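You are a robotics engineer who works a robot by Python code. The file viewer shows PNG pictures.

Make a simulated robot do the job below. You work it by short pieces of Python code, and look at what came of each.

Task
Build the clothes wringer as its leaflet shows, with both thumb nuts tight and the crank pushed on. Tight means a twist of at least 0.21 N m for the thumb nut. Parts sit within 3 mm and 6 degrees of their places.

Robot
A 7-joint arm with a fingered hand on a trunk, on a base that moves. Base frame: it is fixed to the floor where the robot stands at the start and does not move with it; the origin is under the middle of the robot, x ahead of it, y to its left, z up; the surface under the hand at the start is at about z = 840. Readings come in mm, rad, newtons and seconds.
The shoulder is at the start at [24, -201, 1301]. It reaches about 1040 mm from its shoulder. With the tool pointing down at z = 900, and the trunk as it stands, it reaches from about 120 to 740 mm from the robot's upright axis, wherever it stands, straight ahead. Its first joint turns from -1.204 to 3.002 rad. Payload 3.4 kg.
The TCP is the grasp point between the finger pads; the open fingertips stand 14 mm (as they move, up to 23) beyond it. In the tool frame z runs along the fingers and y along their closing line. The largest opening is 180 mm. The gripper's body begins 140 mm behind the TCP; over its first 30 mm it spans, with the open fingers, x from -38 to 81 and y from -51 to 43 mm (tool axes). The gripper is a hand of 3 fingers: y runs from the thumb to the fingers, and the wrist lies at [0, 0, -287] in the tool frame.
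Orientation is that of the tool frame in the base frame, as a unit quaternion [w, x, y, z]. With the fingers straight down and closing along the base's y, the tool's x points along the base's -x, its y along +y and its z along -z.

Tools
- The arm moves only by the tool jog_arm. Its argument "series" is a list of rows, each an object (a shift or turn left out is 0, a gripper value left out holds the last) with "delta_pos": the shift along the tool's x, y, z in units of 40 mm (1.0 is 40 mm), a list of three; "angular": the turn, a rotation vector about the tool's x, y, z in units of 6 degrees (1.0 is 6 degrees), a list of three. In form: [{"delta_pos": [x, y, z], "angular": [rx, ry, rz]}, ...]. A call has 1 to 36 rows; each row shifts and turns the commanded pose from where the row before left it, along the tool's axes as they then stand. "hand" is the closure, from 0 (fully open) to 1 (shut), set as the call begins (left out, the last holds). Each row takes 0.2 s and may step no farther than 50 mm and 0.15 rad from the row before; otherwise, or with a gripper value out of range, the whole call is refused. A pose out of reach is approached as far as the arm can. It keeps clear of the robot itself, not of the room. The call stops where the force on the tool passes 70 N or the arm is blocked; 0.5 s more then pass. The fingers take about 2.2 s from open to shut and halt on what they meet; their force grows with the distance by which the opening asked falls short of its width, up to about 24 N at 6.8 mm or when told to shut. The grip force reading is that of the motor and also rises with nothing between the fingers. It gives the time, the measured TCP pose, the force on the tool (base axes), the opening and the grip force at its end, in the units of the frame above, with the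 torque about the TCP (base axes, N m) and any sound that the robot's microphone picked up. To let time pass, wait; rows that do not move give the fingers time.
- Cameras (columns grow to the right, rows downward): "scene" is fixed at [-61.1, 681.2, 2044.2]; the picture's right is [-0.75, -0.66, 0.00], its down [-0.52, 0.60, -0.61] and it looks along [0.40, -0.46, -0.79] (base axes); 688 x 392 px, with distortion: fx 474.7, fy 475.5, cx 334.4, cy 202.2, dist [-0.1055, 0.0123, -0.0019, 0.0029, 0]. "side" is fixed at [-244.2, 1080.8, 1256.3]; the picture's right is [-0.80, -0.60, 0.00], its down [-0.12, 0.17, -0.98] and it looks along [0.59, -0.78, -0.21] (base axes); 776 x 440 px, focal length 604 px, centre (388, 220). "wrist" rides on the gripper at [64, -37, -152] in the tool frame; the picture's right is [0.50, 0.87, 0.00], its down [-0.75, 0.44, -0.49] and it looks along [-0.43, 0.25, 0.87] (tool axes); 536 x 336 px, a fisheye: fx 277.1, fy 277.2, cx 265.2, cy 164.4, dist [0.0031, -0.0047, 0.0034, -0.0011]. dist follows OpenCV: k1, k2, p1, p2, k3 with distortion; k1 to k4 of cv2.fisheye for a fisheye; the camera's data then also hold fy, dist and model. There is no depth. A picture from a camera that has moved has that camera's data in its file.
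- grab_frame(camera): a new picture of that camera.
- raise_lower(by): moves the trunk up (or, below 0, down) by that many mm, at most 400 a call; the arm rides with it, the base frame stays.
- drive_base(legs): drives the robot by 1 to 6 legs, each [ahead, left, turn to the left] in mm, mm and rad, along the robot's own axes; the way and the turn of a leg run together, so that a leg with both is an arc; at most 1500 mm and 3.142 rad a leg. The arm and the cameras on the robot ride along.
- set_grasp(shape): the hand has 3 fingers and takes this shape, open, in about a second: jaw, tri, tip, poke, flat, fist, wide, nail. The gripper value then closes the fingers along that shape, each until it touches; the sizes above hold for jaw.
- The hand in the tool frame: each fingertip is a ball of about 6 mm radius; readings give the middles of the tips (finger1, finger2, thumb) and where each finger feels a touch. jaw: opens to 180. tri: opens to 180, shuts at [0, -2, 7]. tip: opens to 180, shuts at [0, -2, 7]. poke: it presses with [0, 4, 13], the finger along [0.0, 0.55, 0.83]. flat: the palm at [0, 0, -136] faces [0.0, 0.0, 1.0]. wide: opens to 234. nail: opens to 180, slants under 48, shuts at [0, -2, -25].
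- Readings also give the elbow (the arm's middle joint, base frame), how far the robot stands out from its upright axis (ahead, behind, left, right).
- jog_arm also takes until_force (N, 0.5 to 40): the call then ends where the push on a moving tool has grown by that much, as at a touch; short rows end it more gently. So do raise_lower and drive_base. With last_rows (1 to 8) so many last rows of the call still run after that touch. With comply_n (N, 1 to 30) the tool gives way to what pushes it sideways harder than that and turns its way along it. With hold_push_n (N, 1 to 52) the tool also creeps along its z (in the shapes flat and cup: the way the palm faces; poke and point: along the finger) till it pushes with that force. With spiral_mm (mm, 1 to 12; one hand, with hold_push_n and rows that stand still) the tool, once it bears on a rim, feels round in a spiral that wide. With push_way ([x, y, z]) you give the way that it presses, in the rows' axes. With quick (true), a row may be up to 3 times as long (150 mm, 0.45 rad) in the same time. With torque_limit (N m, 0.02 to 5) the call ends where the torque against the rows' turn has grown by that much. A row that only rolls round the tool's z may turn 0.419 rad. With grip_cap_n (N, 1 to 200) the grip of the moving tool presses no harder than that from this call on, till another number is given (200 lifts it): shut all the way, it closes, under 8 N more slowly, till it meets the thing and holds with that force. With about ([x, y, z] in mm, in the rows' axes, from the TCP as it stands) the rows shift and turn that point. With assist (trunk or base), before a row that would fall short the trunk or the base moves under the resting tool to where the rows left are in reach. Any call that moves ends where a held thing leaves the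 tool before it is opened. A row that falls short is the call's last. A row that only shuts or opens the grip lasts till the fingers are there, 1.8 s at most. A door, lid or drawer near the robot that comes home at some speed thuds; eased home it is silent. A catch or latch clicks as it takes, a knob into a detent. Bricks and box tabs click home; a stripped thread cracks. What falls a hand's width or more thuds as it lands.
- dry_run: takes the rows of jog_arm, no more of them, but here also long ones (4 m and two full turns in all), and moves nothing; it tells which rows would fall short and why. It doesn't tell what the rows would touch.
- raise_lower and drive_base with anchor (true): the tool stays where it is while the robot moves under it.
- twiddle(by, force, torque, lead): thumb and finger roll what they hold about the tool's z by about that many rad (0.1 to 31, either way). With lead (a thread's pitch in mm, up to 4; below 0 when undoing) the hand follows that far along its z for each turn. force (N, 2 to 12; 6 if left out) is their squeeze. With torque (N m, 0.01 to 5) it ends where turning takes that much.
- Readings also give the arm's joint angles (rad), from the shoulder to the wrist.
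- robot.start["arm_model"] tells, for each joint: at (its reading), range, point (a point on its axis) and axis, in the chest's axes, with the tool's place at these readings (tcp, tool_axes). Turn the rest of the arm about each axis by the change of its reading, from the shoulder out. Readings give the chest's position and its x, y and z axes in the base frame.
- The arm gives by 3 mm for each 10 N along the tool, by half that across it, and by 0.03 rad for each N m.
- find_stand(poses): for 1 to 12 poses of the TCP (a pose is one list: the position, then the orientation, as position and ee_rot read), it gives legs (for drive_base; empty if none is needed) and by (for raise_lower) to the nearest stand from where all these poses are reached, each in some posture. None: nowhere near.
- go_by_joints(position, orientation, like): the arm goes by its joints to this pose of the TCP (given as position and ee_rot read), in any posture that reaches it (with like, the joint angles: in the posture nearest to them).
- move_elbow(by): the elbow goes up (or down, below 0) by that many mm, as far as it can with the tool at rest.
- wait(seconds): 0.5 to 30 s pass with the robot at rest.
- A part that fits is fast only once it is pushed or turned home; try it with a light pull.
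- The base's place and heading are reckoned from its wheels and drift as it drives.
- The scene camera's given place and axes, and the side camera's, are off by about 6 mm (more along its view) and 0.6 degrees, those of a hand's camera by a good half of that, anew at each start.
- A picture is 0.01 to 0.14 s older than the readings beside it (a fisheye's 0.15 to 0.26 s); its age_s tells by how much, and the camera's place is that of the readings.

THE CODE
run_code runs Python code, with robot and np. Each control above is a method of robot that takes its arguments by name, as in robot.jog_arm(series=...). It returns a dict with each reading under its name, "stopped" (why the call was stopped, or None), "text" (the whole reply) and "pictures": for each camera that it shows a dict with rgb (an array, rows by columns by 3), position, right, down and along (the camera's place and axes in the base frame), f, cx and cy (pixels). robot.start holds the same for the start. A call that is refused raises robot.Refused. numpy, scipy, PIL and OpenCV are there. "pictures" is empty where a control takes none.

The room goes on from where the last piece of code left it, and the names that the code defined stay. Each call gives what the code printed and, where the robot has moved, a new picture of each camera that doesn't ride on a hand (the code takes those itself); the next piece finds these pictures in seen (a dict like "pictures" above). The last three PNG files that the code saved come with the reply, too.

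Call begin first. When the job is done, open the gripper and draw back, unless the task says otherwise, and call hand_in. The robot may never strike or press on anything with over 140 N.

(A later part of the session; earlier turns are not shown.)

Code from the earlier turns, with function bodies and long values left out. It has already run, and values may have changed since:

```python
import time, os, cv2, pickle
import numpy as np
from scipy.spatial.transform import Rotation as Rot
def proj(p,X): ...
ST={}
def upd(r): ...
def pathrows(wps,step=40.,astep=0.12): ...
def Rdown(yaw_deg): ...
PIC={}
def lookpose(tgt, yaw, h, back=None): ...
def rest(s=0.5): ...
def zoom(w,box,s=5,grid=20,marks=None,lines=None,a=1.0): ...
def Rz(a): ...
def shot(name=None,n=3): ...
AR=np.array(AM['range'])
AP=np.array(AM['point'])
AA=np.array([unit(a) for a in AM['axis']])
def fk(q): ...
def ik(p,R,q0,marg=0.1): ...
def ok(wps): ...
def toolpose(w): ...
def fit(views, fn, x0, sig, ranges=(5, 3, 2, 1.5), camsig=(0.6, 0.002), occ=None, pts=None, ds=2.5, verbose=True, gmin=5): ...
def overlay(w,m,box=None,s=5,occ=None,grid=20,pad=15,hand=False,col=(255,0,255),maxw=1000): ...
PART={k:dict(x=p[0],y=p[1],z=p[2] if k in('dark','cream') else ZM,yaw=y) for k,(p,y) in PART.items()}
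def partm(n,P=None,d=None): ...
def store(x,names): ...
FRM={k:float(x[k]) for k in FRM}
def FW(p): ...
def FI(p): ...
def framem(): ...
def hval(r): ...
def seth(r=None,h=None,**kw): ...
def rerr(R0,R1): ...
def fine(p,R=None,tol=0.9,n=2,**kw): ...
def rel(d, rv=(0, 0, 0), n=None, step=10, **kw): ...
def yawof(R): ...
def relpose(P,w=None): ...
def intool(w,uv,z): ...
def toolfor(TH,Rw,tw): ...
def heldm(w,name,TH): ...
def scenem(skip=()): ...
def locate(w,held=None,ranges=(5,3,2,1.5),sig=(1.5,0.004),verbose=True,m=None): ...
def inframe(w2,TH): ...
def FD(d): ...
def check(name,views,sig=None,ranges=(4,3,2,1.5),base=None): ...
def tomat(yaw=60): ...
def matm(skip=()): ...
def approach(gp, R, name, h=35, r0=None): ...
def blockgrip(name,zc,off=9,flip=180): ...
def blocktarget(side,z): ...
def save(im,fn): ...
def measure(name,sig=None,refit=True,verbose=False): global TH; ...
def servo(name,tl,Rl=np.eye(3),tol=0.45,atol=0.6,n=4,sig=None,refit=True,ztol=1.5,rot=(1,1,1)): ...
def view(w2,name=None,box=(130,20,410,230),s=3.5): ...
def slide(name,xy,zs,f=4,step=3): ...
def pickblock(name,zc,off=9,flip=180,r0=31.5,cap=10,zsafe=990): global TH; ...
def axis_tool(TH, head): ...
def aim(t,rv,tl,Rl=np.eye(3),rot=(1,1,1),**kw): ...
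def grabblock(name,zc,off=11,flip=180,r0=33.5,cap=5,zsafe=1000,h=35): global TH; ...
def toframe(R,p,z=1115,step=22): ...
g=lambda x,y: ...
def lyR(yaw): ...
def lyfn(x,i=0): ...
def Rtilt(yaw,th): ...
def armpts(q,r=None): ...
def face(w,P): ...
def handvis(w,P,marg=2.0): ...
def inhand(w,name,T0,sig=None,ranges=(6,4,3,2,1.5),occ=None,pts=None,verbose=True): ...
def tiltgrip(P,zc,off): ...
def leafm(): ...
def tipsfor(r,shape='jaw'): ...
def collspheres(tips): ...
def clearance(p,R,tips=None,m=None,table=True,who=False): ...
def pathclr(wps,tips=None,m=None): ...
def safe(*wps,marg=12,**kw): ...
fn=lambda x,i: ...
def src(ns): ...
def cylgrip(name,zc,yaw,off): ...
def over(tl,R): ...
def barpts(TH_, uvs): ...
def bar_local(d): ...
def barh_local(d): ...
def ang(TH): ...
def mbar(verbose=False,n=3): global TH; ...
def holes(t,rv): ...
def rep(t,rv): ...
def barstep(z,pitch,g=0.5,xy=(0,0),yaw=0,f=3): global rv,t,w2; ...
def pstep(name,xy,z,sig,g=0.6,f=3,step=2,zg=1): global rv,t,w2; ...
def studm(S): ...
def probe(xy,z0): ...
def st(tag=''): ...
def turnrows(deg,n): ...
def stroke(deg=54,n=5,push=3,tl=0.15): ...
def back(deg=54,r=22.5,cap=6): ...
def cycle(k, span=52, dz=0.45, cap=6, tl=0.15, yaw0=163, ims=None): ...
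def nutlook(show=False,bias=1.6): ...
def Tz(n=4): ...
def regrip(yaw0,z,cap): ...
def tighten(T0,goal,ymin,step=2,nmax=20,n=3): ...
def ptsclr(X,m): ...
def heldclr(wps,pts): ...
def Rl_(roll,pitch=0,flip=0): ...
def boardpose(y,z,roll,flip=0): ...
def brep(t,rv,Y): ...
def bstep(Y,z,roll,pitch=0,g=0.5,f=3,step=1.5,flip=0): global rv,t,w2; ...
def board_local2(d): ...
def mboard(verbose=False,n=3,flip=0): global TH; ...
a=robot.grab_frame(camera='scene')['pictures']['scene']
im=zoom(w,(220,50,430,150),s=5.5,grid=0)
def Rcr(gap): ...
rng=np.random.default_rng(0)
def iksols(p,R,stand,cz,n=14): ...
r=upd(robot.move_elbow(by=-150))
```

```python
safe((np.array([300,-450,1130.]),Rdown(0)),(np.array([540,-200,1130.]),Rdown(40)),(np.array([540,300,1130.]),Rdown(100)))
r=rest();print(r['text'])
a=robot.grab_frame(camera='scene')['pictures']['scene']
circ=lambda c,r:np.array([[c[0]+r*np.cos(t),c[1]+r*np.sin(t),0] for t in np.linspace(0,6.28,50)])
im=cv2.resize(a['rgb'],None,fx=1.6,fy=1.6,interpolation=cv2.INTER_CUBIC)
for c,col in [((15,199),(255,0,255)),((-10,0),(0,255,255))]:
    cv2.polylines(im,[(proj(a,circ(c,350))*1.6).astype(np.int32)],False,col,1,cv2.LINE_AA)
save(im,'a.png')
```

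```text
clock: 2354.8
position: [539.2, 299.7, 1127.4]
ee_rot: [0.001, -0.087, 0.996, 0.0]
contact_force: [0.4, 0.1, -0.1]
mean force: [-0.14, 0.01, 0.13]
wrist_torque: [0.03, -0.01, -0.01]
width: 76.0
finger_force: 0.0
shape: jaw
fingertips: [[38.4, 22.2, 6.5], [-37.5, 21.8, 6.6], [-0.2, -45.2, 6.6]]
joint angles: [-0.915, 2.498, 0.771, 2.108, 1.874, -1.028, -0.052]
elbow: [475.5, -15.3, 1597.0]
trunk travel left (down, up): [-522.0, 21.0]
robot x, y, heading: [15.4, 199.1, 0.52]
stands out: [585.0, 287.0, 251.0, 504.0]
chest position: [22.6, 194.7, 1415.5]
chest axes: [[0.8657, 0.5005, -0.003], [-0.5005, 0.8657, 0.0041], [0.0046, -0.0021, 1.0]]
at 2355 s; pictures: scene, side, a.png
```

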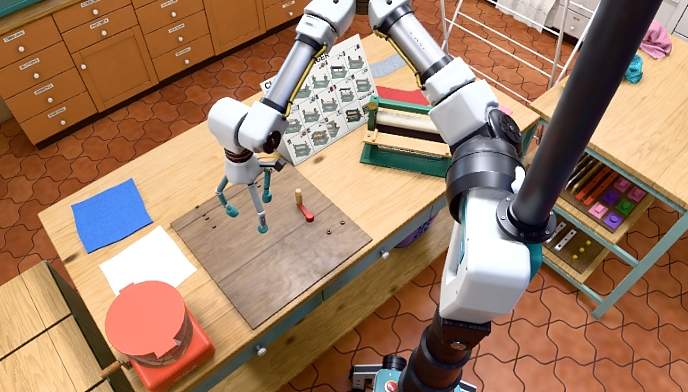

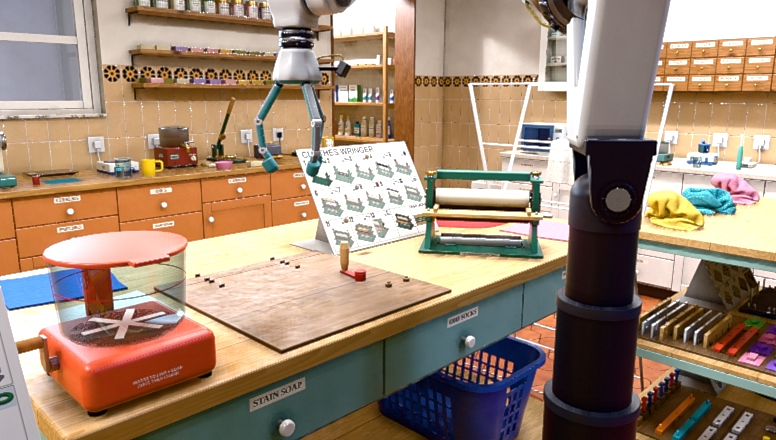

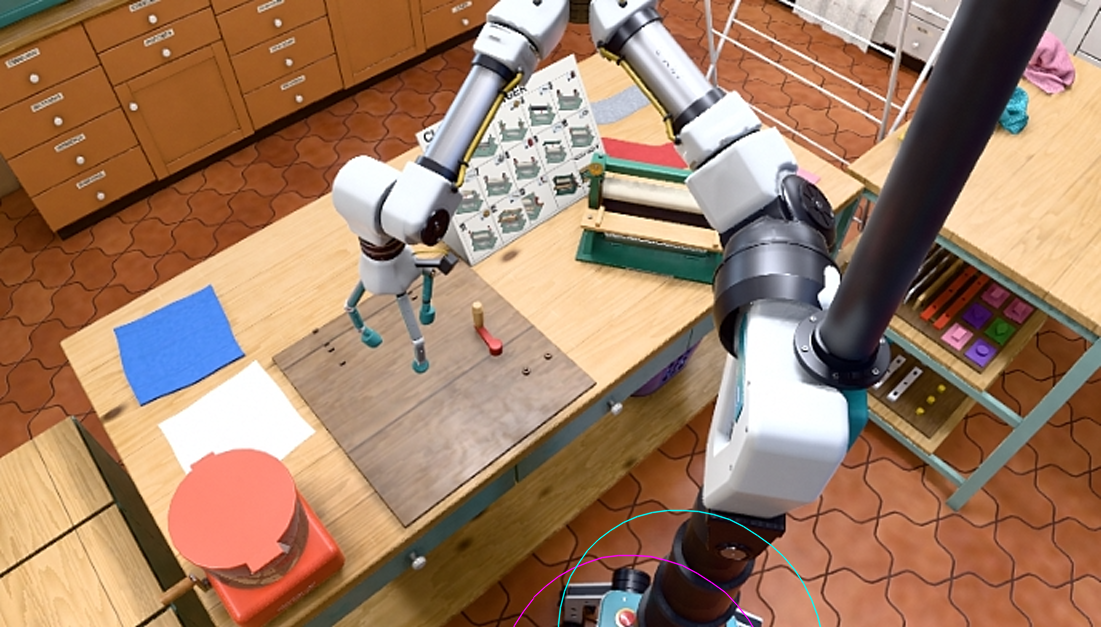

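```python
hd=0.52
r=upd(robot.drive_base(legs=[[-25*np.cos(hd),25*np.sin(hd),0],[0,0,-hd],[0,-199,0]]));print(r['text'])
r=rest();w=shot('D1');w2=locate(w,sig=(10,0.02),ranges=(12,8,5,3,2));print(toolpose(w2)[0]-toolpose(w)[0],np.degrees(rerr(toolpose(w)[1],toolpose(w2)[1])))
save(overlay(w2,scenem()+matm(),box=(0,0,536,336),s=2),'a.png')
```

```text
clock: 2359.2
position: [497.1, -150.9, 1129.2]
ee_rot: [0.002, 0.168, 0.986, -0.007]
contact_force: [0.5, 0.1, -0.5]
wrist_torque: [0.0, 0.0, 0.0]
width: 76.0
finger_force: 0.0
shape: jaw
fingertips: [[38.4, 22.2, 6.5], [-37.5, 21.8, 6.6], [-0.2, -45.2, 6.6]]
joint angles: [-0.913, 2.494, 0.77, 2.11, 1.873, -1.03, -0.058]
elbow: [285.2, -407.8, 1598.4]
trunk travel left (down, up): [-522.0, 21.0]
robot x, y, heading: [-8.1, 6.6, 0.009]
stands out: [585.0, 270.0, 267.0, 483.0]
chest position: [-2.8, 18.8, 1415.3]
chest axes: [[0.9999, 0.0106, -0.0029], [-0.0106, 0.9999, -0.0103], [0.0028, 0.0103, 0.9999]]
fit  | n=1015 med=0.56
[-1.19  9.01 -1.28] [-0.44  1.23 -0.87]
at 2360 s; pictures: scene, side, a.png
```

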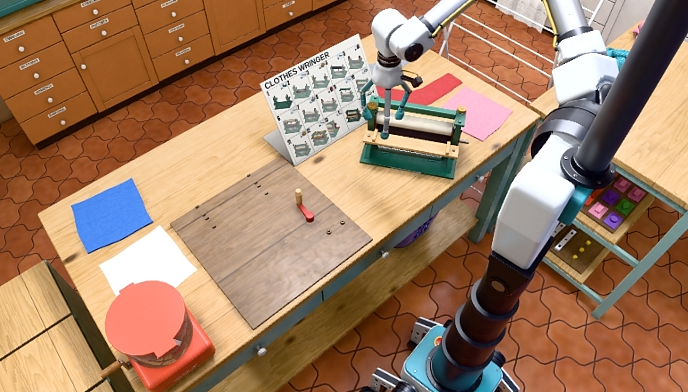

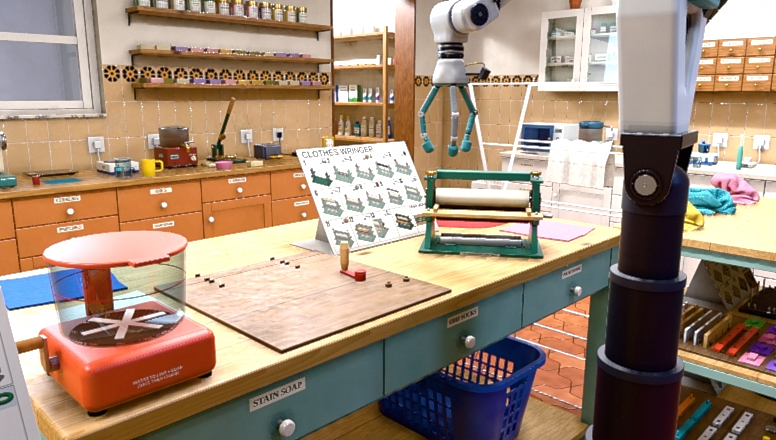

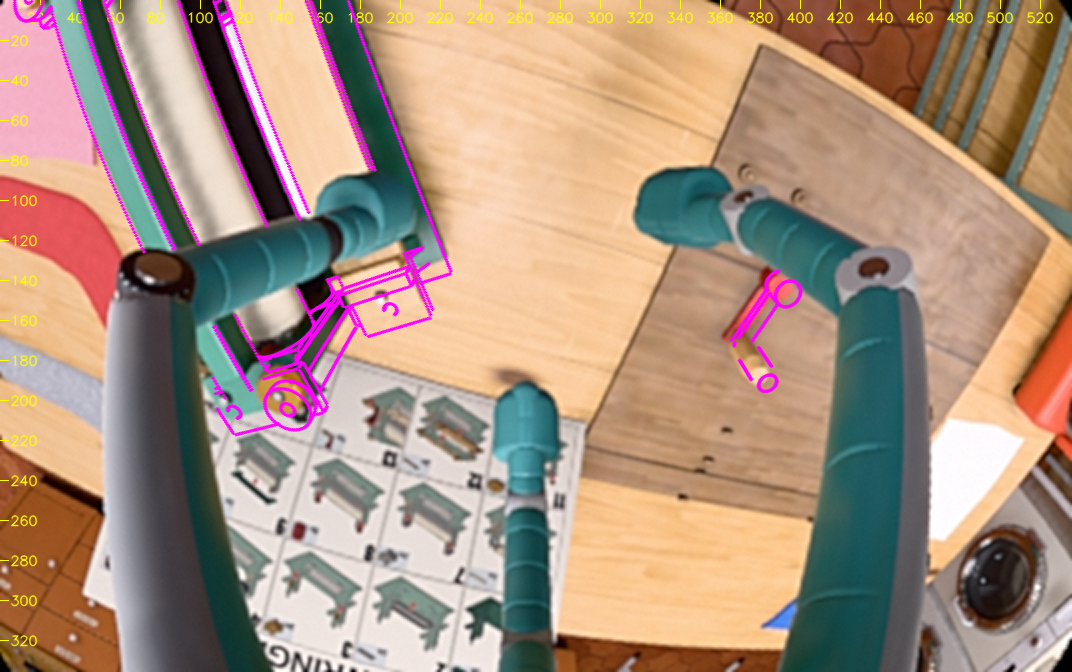

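```python
FRM_old=dict(FRM);CR_old=dict(PART['crank'])
p1,R1=lookpose(FW([60,0,950]),30,1130);print(p1)
safe((p1,R1));rest();wa=shot('D2')
base=scenem()
Rf=Rz(FRM['fyaw']);tf_=FW([0,0,0])
def shifted(m,x): 
    Rr=Rz(x['a']);return m.tf(Rr,tf_-Rr@tf_+[x['x'],x['y'],x['z']])
for x0 in [(0,0),(10,0),(10,10),(0,10),(15,-5)]:
    x,_=fit([PIC['D1'],wa],lambda x,i:shifted(base,x),dict(x=x0[0],y=x0[1],z=0,a=0),dict(x=15,y=15,z=1,a=2),ranges=(12,8,5,3,2),camsig=(1,0.003),ds=3)
save(overlay(_[1],shifted(base,x),box=(0,0,536,336),s=2),'a.png');save(overlay(_[0],shifted(base+matm(),x),box=(0,0,536,336),s=2),'b.png')
```

```text
[ 353.8  -320.92 1132.04]
fit x=3.18(0.79) y=-2.21(0.76) z=0.60(0.60) a=-0.14(0.13) | n=2338 med=0.43
fit x=3.82(0.79) y=-1.31(0.76) z=0.92(0.60) a=-0.12(0.13) | n=2331 med=0.42
fit x=11.52(0.81) y=7.88(0.78) z=-0.97(0.61) a=-0.24(0.13) | n=1750 med=0.56
fit x=-0.96(0.81) y=7.30(0.78) z=0.87(0.63) a=0.36(0.13) | n=2152 med=0.46
fit x=7.29(0.79) y=-6.94(0.77) z=1.30(0.60) a=0.35(0.13) | n=1723 med=0.63
at 2363 s; pictures: scene, side, a.png, b.png
```

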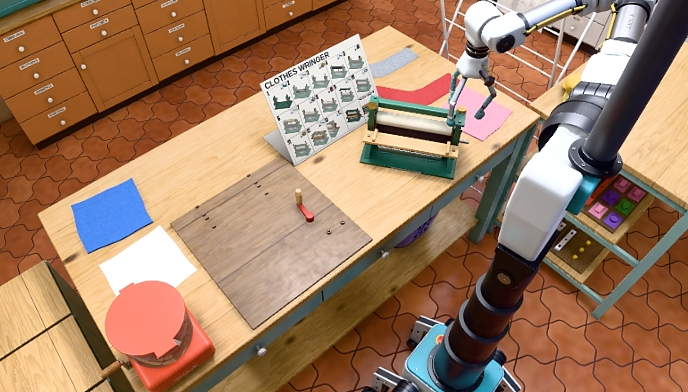

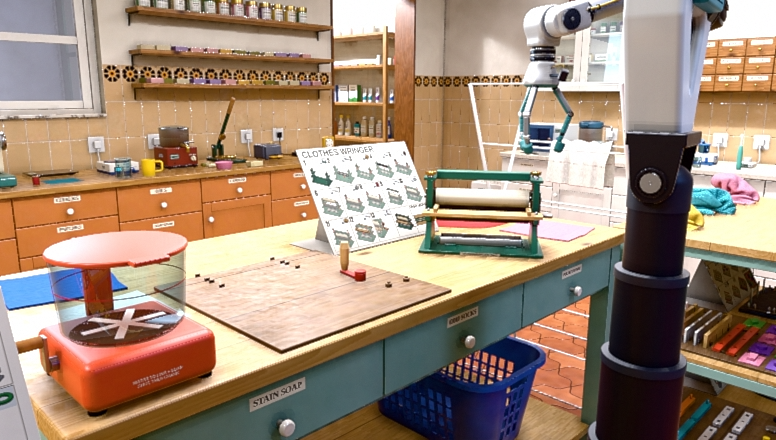

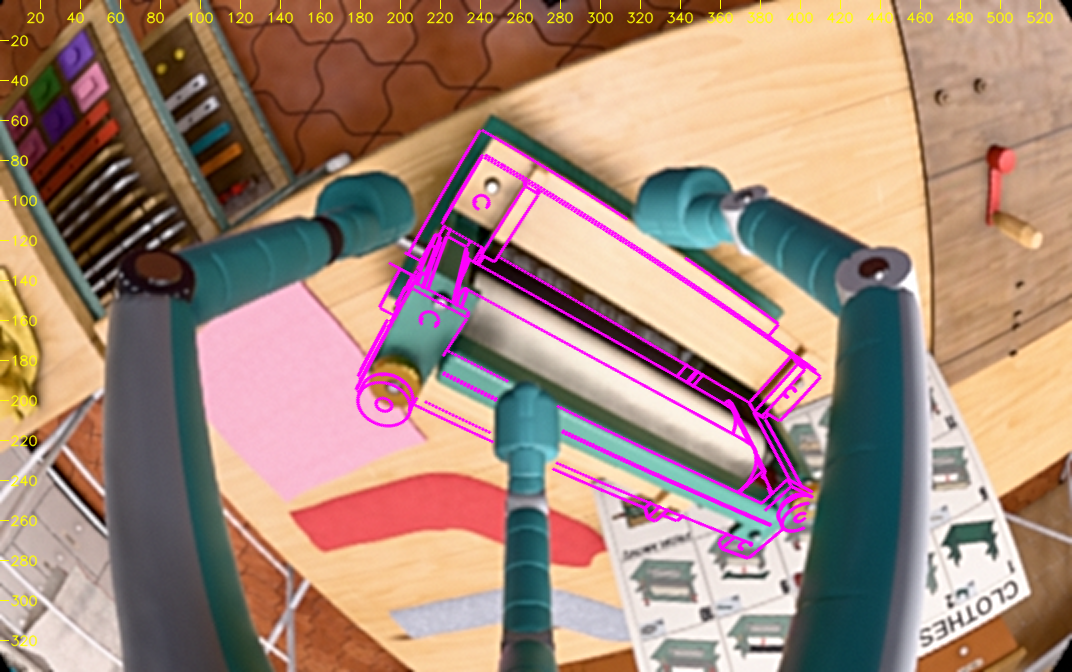

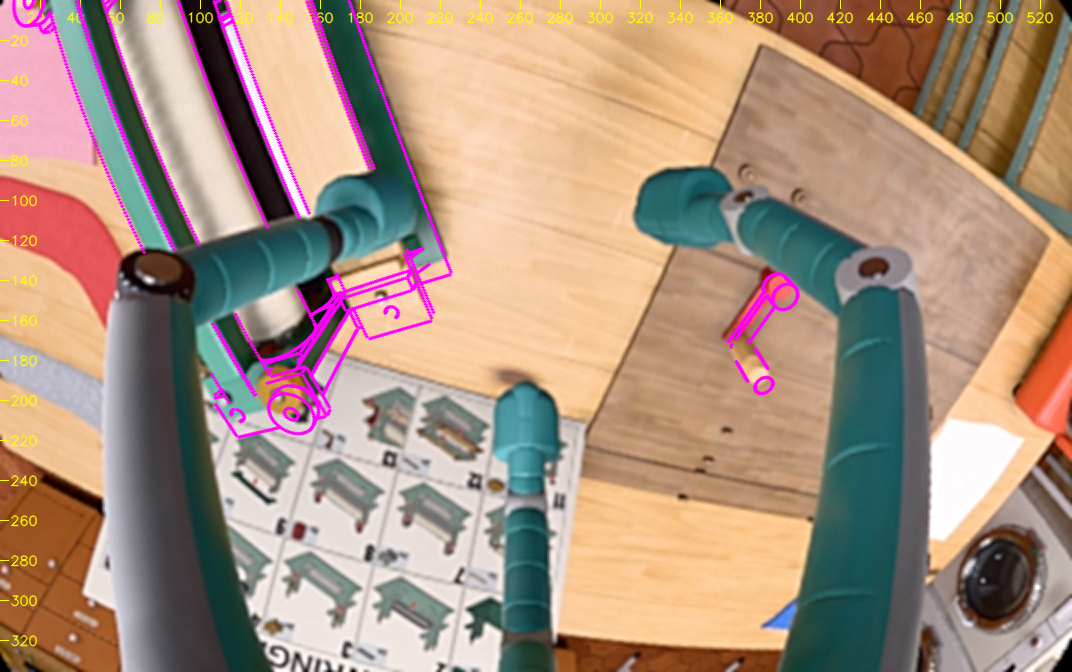

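```python
for x0 in [(-10,0),(-8,5),(-5,-5),(-3,2)]:
    x,ws=fit([PIC['D1'],wa],lambda x,i:shifted(base,x),dict(x=x0[0],y=x0[1],z=0,a=0),dict(x=15,y=15,z=1,a=2),ranges=(8,5,3,2,1.5),camsig=(1,0.003),ds=3)
save(overlay(ws[1],shifted(base+matm(),x),box=(0,0,536,336),s=2),'a.png');save(overlay(ws[0],shifted(base+matm(),x),box=(0,0,536,336),s=2),'b.png')
```

```text
fit x=-7.97(0.81) y=-0.41(0.78) z=-0.14(0.63) a=0.13(0.13) | n=1679 med=0.44
fit x=-2.54(0.81) y=1.83(0.77) z=-0.38(0.62) a=0.02(0.13) | n=2048 med=0.40
fit x=-5.37(0.79) y=-7.98(0.77) z=-0.05(0.60) a=-0.22(0.13) | n=1909 med=0.40
fit x=-1.20(0.81) y=1.82(0.78) z=-0.64(0.61) a=-0.10(0.13) | n=2015 med=0.40
at 2363 s; pictures: a.png, b.png
```

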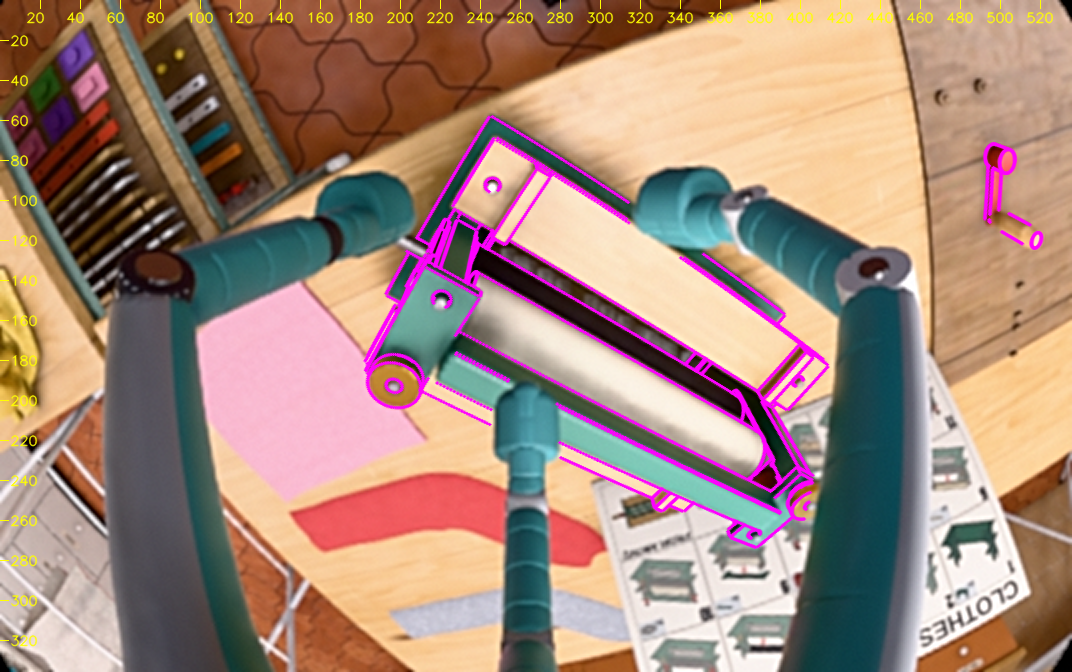

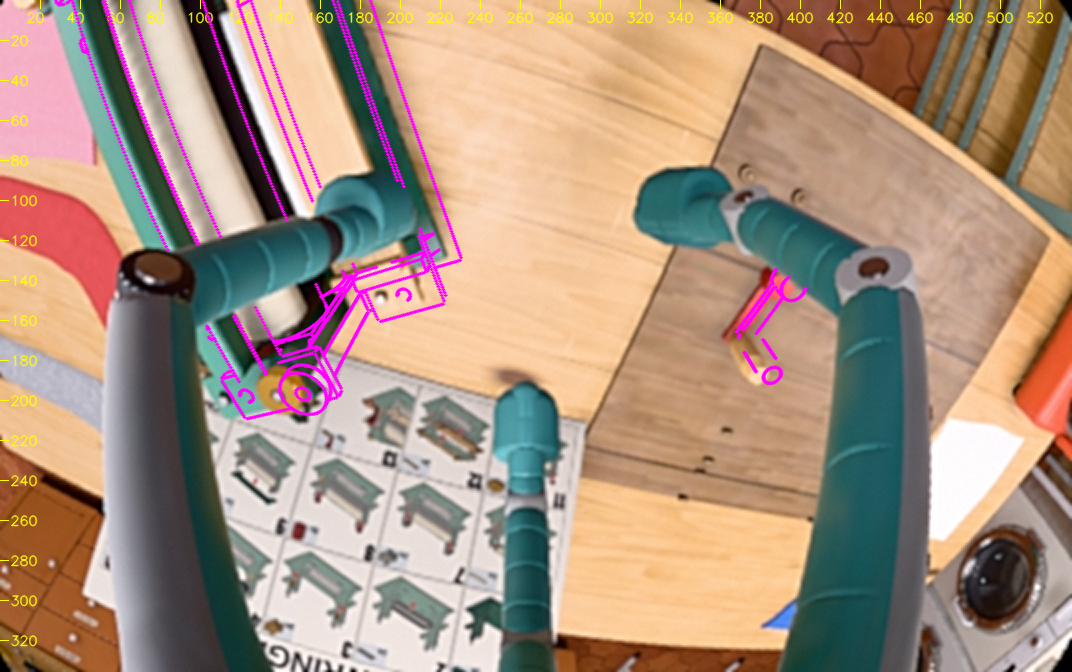

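```python
r=rest(2);print(r['chest position'],r['robot x, y, heading'],r['position'])
wa=shot('D2')
p1,R1=lookpose(FW([100,0,950]),-33,1120);print(p1,FI(p1))
safe((p1,R1));r=rest(1);wb=shot('D3');print(r['joint angles'],r['elbow'],r['chest position'])
x,ws=fit([wa,wb],lambda x,i:shifted(base,x),dict(x=-1.2,y=1.8,z=0,a=0),dict(x=15,y=15,z=1,a=2),ranges=(5,3,2,1.5),camsig=(1,0.003),ds=3)
save(overlay(ws[1],shifted(base+matm(),x),box=(0,0,536,336),s=2),'a.png');save(overlay(ws[0],shifted(base+matm(),x),box=(0,0,536,336),s=2),'b.png')
```

```text
[-5.8, -2.4, 1414.9] [-7.8, 7.6, 0.006] [354.3, -323.6, 1131.0]
[ 422.7  -284.29 1122.04] [  47.47  -96.78 1121.61]
[-0.653, 2.206, 0.45, 2.33, 1.756, -1.03, 1.634] [187.6, -497.9, 1590.5] [-3.2, -1.7, 1416.9]
fit x=0.78(0.73) y=0.24(0.76) z=0.21(0.59) a=0.19(0.13) | n=2805 med=0.37
at 2370 s; pictures: scene, side, a.png, b.png
```

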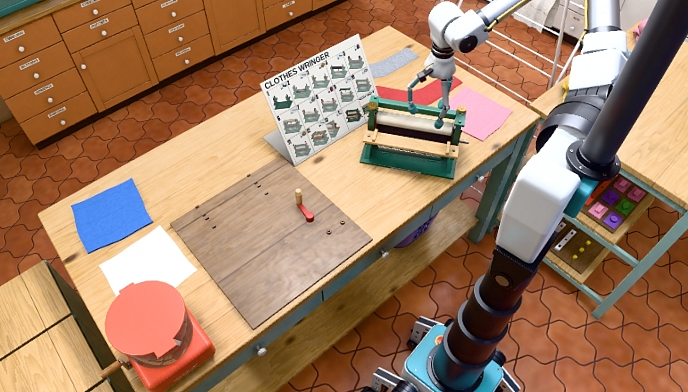

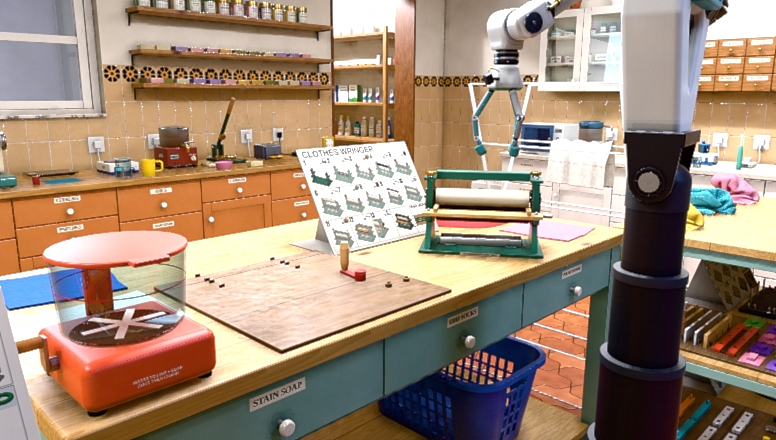

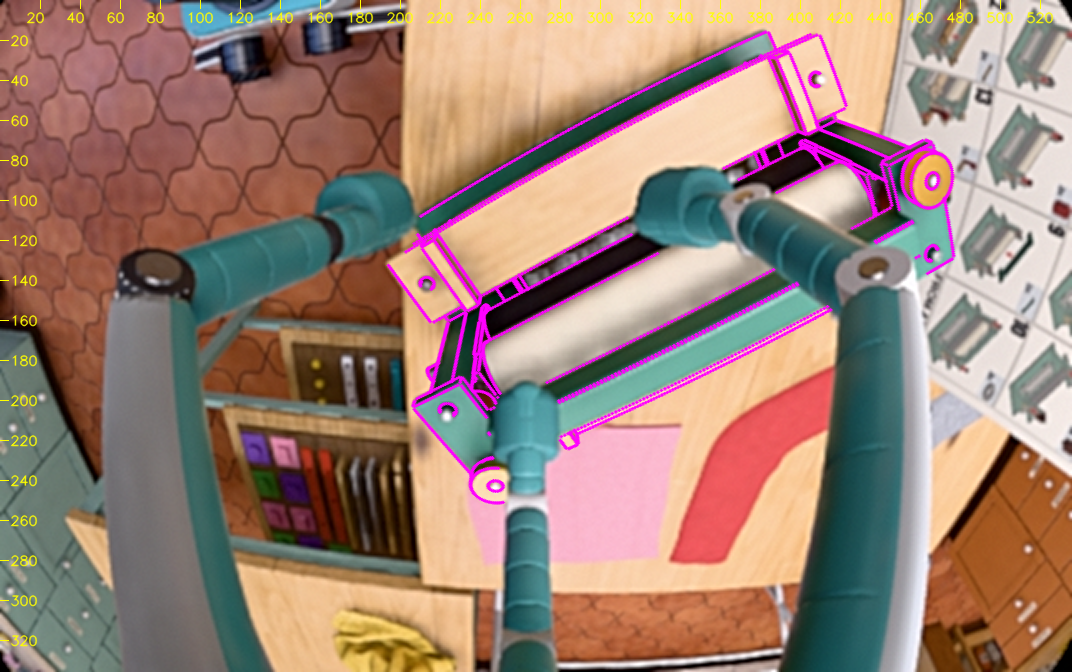

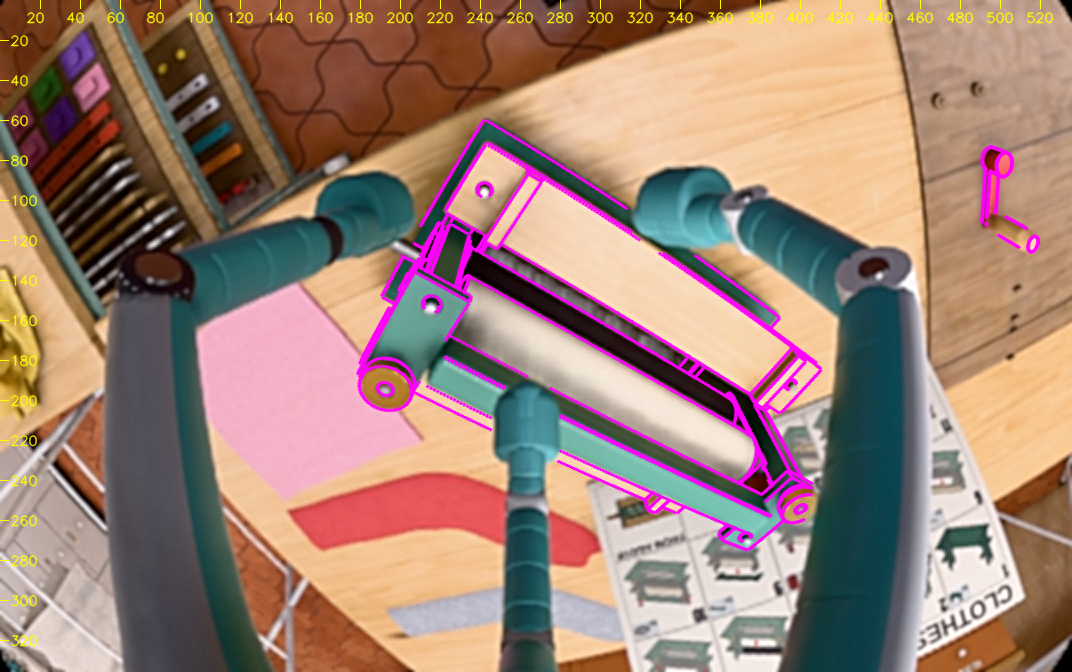

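```python
FRM['fx']+=x['x'];FRM['fy']+=x['y'];FRM['fyaw']+=x['a'];print(FRM)
def Rpitch(gap,th):
    # th=90: tool level along -X of the frame; th=0: tool straight down
    return Rot.from_rotvec(FD([0,1,0])*np.radians(th-90)*SG).as_matrix()@Rcr(gap)
SG=1
if Rpitch(210,0)[2,2]>-0.9: SG=-1
print(SG,Rpitch(210,0).round(2),yawof(Rpitch(210,0)))
wps=[(FW([200,-30,1120]),Rpitch(210,0)),(FW([270,0,1080]),Rpitch(210,30)),(FW([270,0,1020]),Rpitch(210,60)),(FW([260,0,960]),Rpitch(210,90)),(FW([230,0,937]),Rpitch(210,90)),(FW([170,0,937]),Rpitch(210,90))]
print(robot.dry_run(series=pathrows(wps,step=100,astep=0.3))['text']);print(pathclr(wps[:-1]))
```

```text
{'fx': np.float64(509.7239824404283), 'fy': np.float64(-348.7268457280905), 'fyaw': np.float64(207.1972917118929), 'fz': 0.42896874705153576}
1 [[ 0.54  0.84  0.  ]
 [ 0.84 -0.54 -0.  ]
 [ 0.    0.   -1.  ]] -32.80270828810712
would fall short: row 9, 10 (row 9: joint 2, 3 at its end (1 is at the shoulder); short by 11.0 mm and 0.0 rad; another posture of the arm reaches the last pose; with assist the robot looks for a place from which the rows are in reach)
fingertips at the last pose, as now bent (base frame): [[365.0, -425.0, 981.0], [382.0, -459.0, 916.0], [347.0, -390.0, 915.0]]
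[54.78 48.2  71.49 63.18 33.18]
at 2370 s; pictures: scene, side
```

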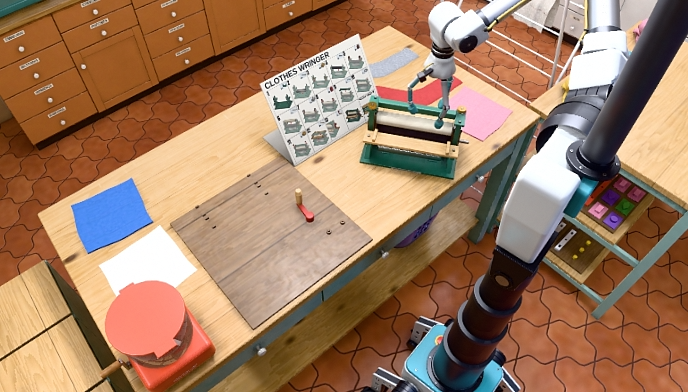

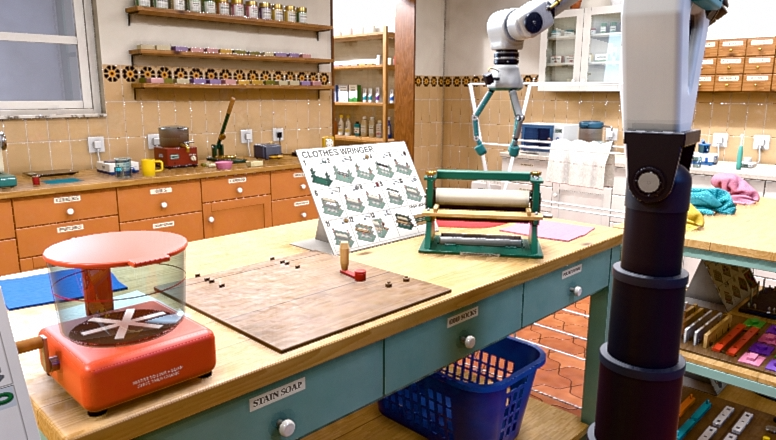

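```python
safe((FW([220,-30,1130]),Rpitch(210,0)),(FW([290,0,1130]),Rpitch(210,20)))
r=upd(robot.raise_lower(by=-100,anchor=True));r=rest(1);print(r['text'])
wps=[(FW([290,0,1100]),Rpitch(210,45)),(FW([270,0,1020]),Rpitch(210,70)),(FW([260,0,960]),Rpitch(210,90)),(FW([230,0,937]),Rpitch(210,90)),(FW([170,0,937]),Rpitch(210,90))]
print(robot.dry_run(series=pathrows(wps,step=100,astep=0.3))['text'])
```

```text
clock: 2378.0
position: [252.0, -490.0, 1127.7]
ee_rot: [0.007, 0.865, 0.47, 0.174]
contact_force: [0.7, 0.4, -0.5]
mean force: [0.24, 0.12, 0.09]
wrist_torque: [-0.01, 0.01, 0.04]
width: 76.0
finger_force: 0.0
shape: jaw
fingertips: [[38.4, 22.2, 6.5], [-37.5, 21.8, 6.6], [-0.2, -45.2, 6.6]]
joint angles: [0.611, 2.573, -0.895, 2.421, 2.374, -0.728, 0.403]
elbow: [-139.9, -425.2, 1582.8]
trunk travel left (down, up): [-422.0, 121.0]
robot x, y, heading: [-7.8, 7.3, 0.006]
stands out: [312.0, 271.0, 267.0, 588.0]
chest position: [-4.0, -3.1, 1315.9]
chest axes: [[0.9999, 0.0105, -0.0094], [-0.0104, 0.9999, 0.0053], [0.0094, -0.0052, 0.9999]]
every row is in reach
fingertips at the last pose, as now bent (base frame): [[364.0, -415.0, 984.0], [381.0, -449.0, 918.0], [346.0, -381.0, 918.0]]
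at 2378 s; pictures: scene, side
```

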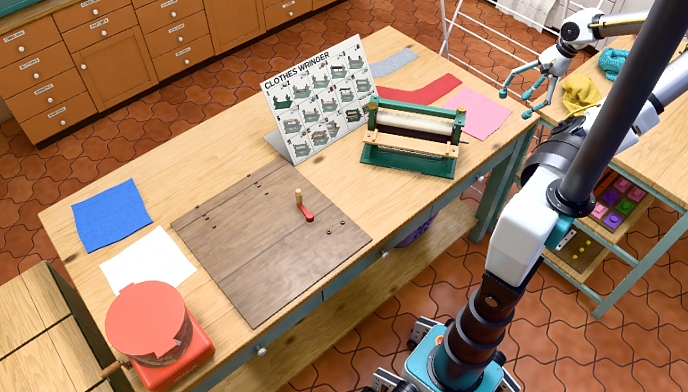

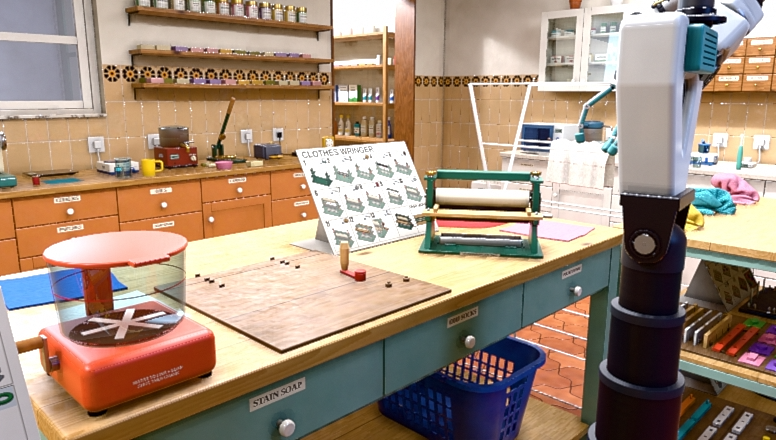

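```python
for wp in [(FW([290,0,1100]),Rpitch(210,45)),(FW([280,0,1040]),Rpitch(210,70)),(FW([270,0,980]),Rpitch(210,90))]:
    r=safe(wp);print(r['joint angles'],r['elbow'],r['contact_force'],r['stands out'])
r=rest(1);w=shot('H0');w2=locate(w);print(FI(toolpose(w2)[0]),FI(ST['p']),np.degrees(rerr(ST['R'],toolpose(w2)[1])))
save(overlay(w2,scenem(),box=(0,0,536,336),s=2),'a.png')
```

```text
[1.11, 2.531, -1.365, 2.396, 2.463, -0.672, 0.033] [-243.2, -445.5, 1457.2] [-0.3, 1.0, -0.3] [296.0, 320.0, 267.0, 639.0]
[1.665, 2.545, -1.906, 2.18, 2.613, -0.78, -0.449] [-281.4, -440.3, 1278.7] [-0.3, 0.7, -0.1] [295.0, 350.0, 267.0, 664.0]
[2.002, 2.569, -2.264, 1.859, 2.848, -1.002, -0.89] [-253.2, -428.9, 1167.5] [-0.6, -0.4, 0.6] [306.0, 324.0, 267.0, 682.0]
fit  | n=1903 med=0.41
[266.96  -4.27 981.55] [267.64  -4.11 981.47] [-0.13 -0.38 -0.43]
at 2385 s; pictures: scene, side, a.png
```

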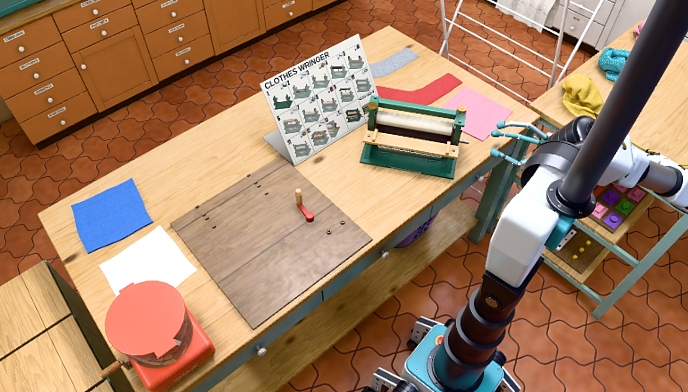

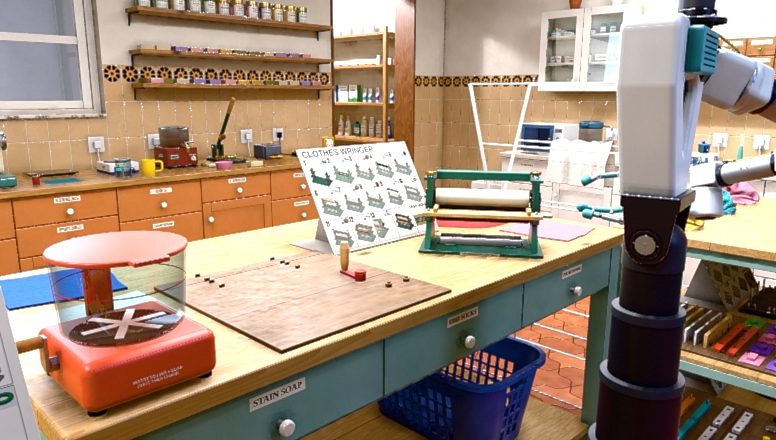

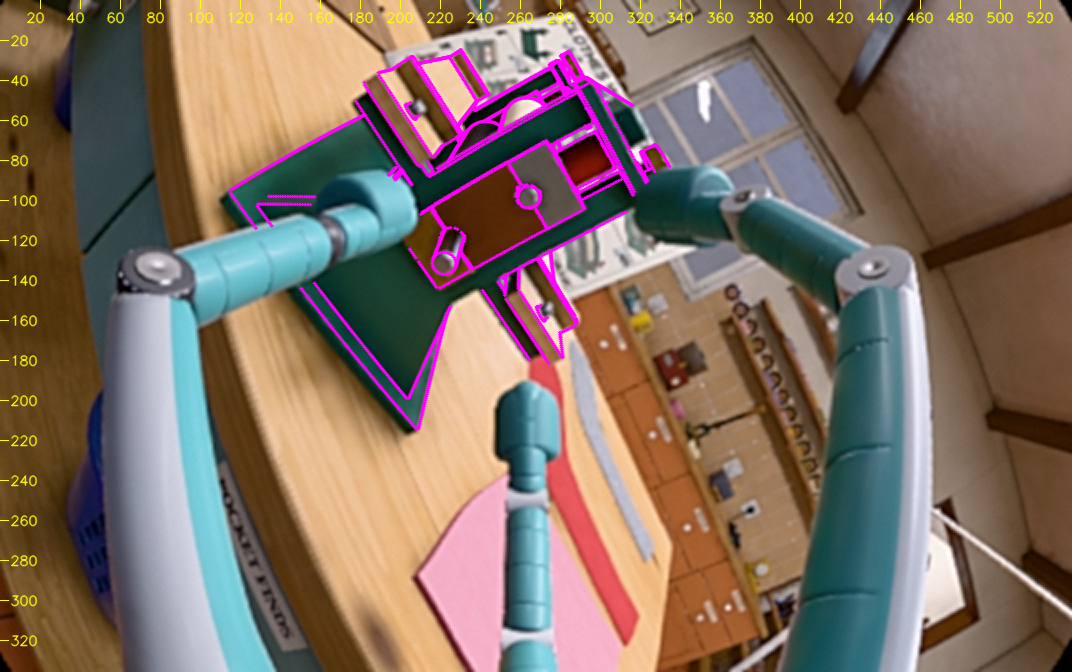

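```python
r=safe((FW([235,0,950]),Rpitch(210,90)));r=rest(1.5);print(r['joint angles'],r['elbow'],FI(ST['p']))
w=shot('H1');w2=locate(w);print(FI(toolpose(w2)[0]),FI(ST['p']),np.degrees(rerr(ST['R'],toolpose(w2)[1])))
save(overlay(w2,scenem(),box=(170,20,350,190),s=5.5),'a.png');save(zoom(w,(200,60,300,160),s=9),'b.png')
```

```text
[2.103, 2.534, -2.374, 1.815, 2.817, -0.953, -0.923] [-230.2, -438.2, 1144.0] [235.12  -0.44 949.87]
fit  | n=1807 med=0.39
[234.07  -0.68 950.54] [235.12  -0.44 949.87] [-0.04 -0.34 -0.2 ]
at 2388 s; pictures: scene, side, a.png, b.png
```

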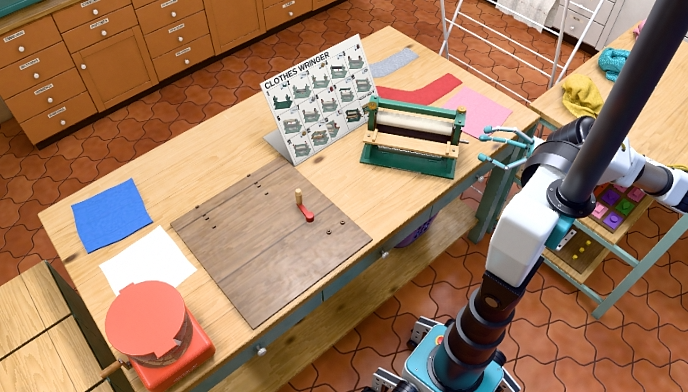

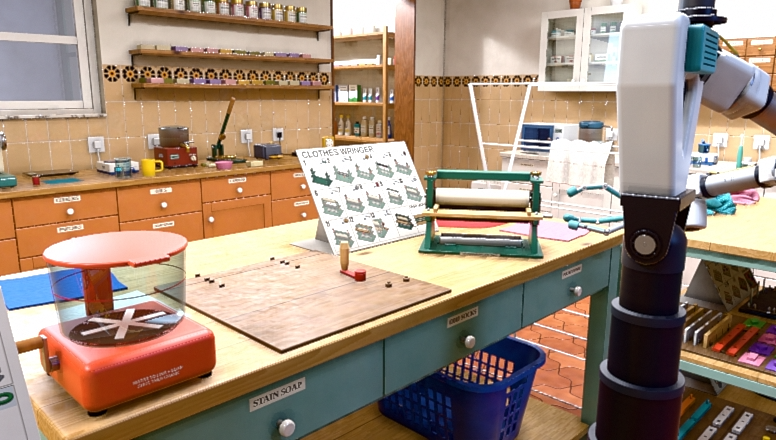

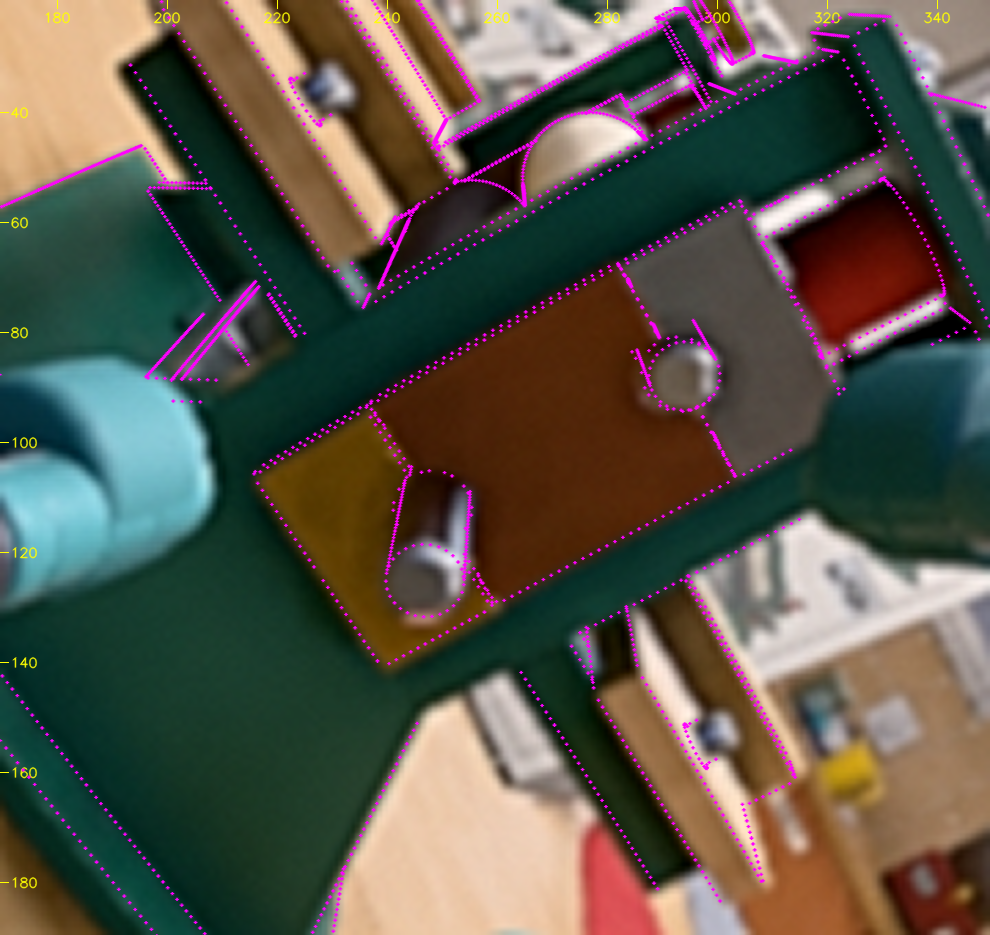

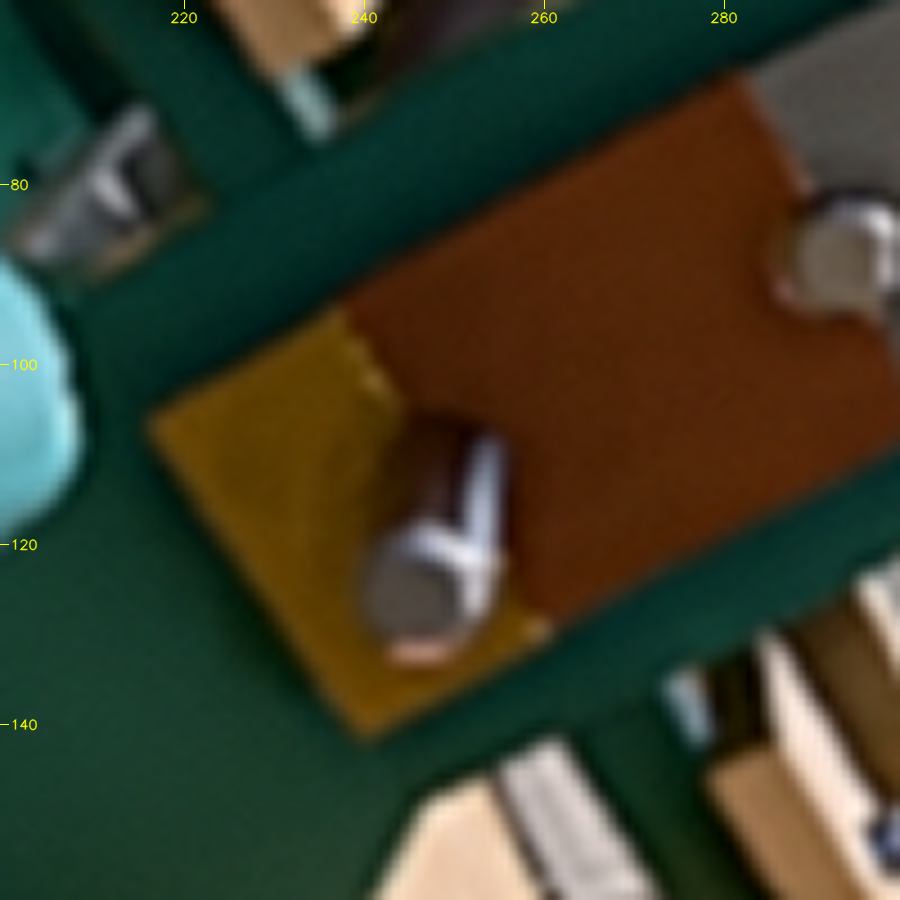

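```python
for dy,dz,a,b in [(4,4,2,2),(-4,-4,-2,-2),(4,-4,2,-2),(-4,4,-2,2)]:
    Rq=Rot.from_rotvec(FD(np.radians([0,a,b]))).as_matrix()@Rcr(210)
    print(ok([(FW([215,dy,937+dz]),Rq),(FW([160,dy,937+dz]),Rq)]),end=' ')
x,ws,m,o=check('dark',[PIC['H0'],PIC['H1']],sig=dict(x=2,y=1,z=1,a=0.01,b=0.3,c=0.3))
back_=[(FW([270,0,980]),Rpitch(210,90)),(FW([280,0,1040]),Rpitch(210,70)),(FW([290,0,1100]),Rpitch(210,45)),(FW([290,0,1110]),Rpitch(210,20))]
r=safe(*back_);print(r['joint angles'],r['elbow'])
for wps in [[(FW([220,-30,1110]),Rpitch(210,0)),(np.array([430,-200,1080.]),Rdown(20)),(np.array([560,60,1000.]),Rdown(103.5))],
            [(np.array([330,-330,1080.]),Rpitch(210,10)),(np.array([450,-150,1030.]),Rdown(20)),(np.array([560,60,1000.]),Rdown(103.5))]]:
    print(ok(wps),pathclr(wps))
```

```text
True True True True fit x=2.49(1.38) y=-2.37(0.32) z=936.22(0.41) a=-0.00(0.01) b=-0.40(0.12) c=0.57(0.11) | n=226 med=0.62
[0.679, 2.51, -0.946, 2.457, 2.246, -0.74, 0.501] [-150.2, -443.3, 1559.9]
True [46.5  40.61 63.09]
DRY: would fall short: row 1, 2, 3, 4, 5, 8, 9, 10, 11 (row 1: joint 2, 4 at its end (1 is at the shoulder); short by 33.0 mm and 0.035 rad; another posture of the arm reaches the last pose; with assist the robot looks for a place from which the rows are in reach)
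False [38.44 30.72 63.09]
at 2392 s; pictures: scene, side
```

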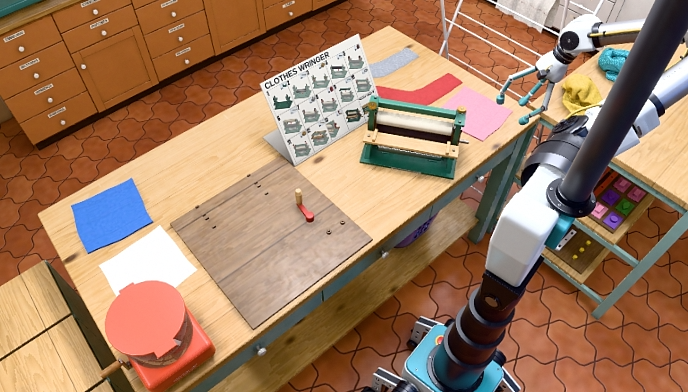

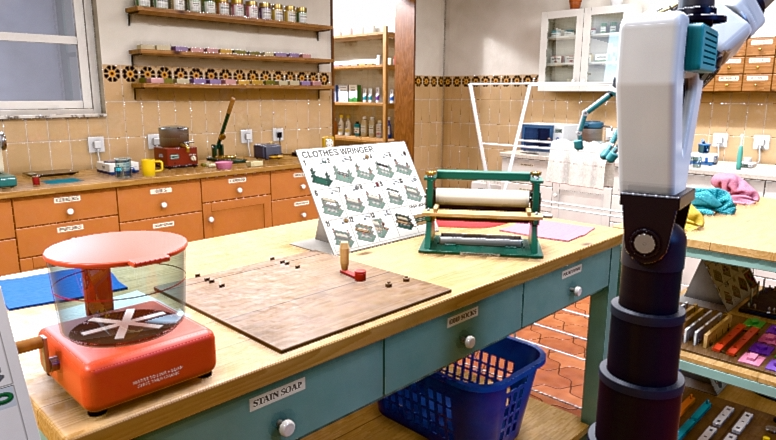

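```python
r=safe((FW([220,-30,1120]),Rpitch(210,0)),(np.array([430,-200,1095.]),Rdown(20)),(np.array([560,60,1000.]),Rdown(103.5)));r=rest(1.5);print(r['joint angles'],r['elbow'])
w1=shot('K2')
seth(30)
P=PART['crank'];r=safe((np.array([P['x'],P['y'],935.]),Rdown(103.5)));r=rest(1.5);w2=shot('K3')
x,ws=fit([w1,w2],lambda x,i:partm('crank',x),PART['crank'],dict(x=4,y=4,yaw=3,z=1),ranges=(6,4,3,2,1.5),camsig=(0.6,0.002),ds=1.5)
save(overlay(ws[1],partm('crank',x),s=7,pad=25),'a.png');save(overlay(ws[0],partm('crank',x),s=7,pad=25),'b.png');save(w2['rgb'],'c.png')
```

```text
[1.491, 0.288, -1.539, 1.67, 1.485, -1.587, -0.414] [393.0, -272.2, 1287.3]
fit x=571.01(0.47) y=91.33(0.46) yaw=-16.21(0.15) z=849.61(0.49) | n=589 med=0.25
at 2407 s; pictures: scene, side, a.png, b.png, c.png
```

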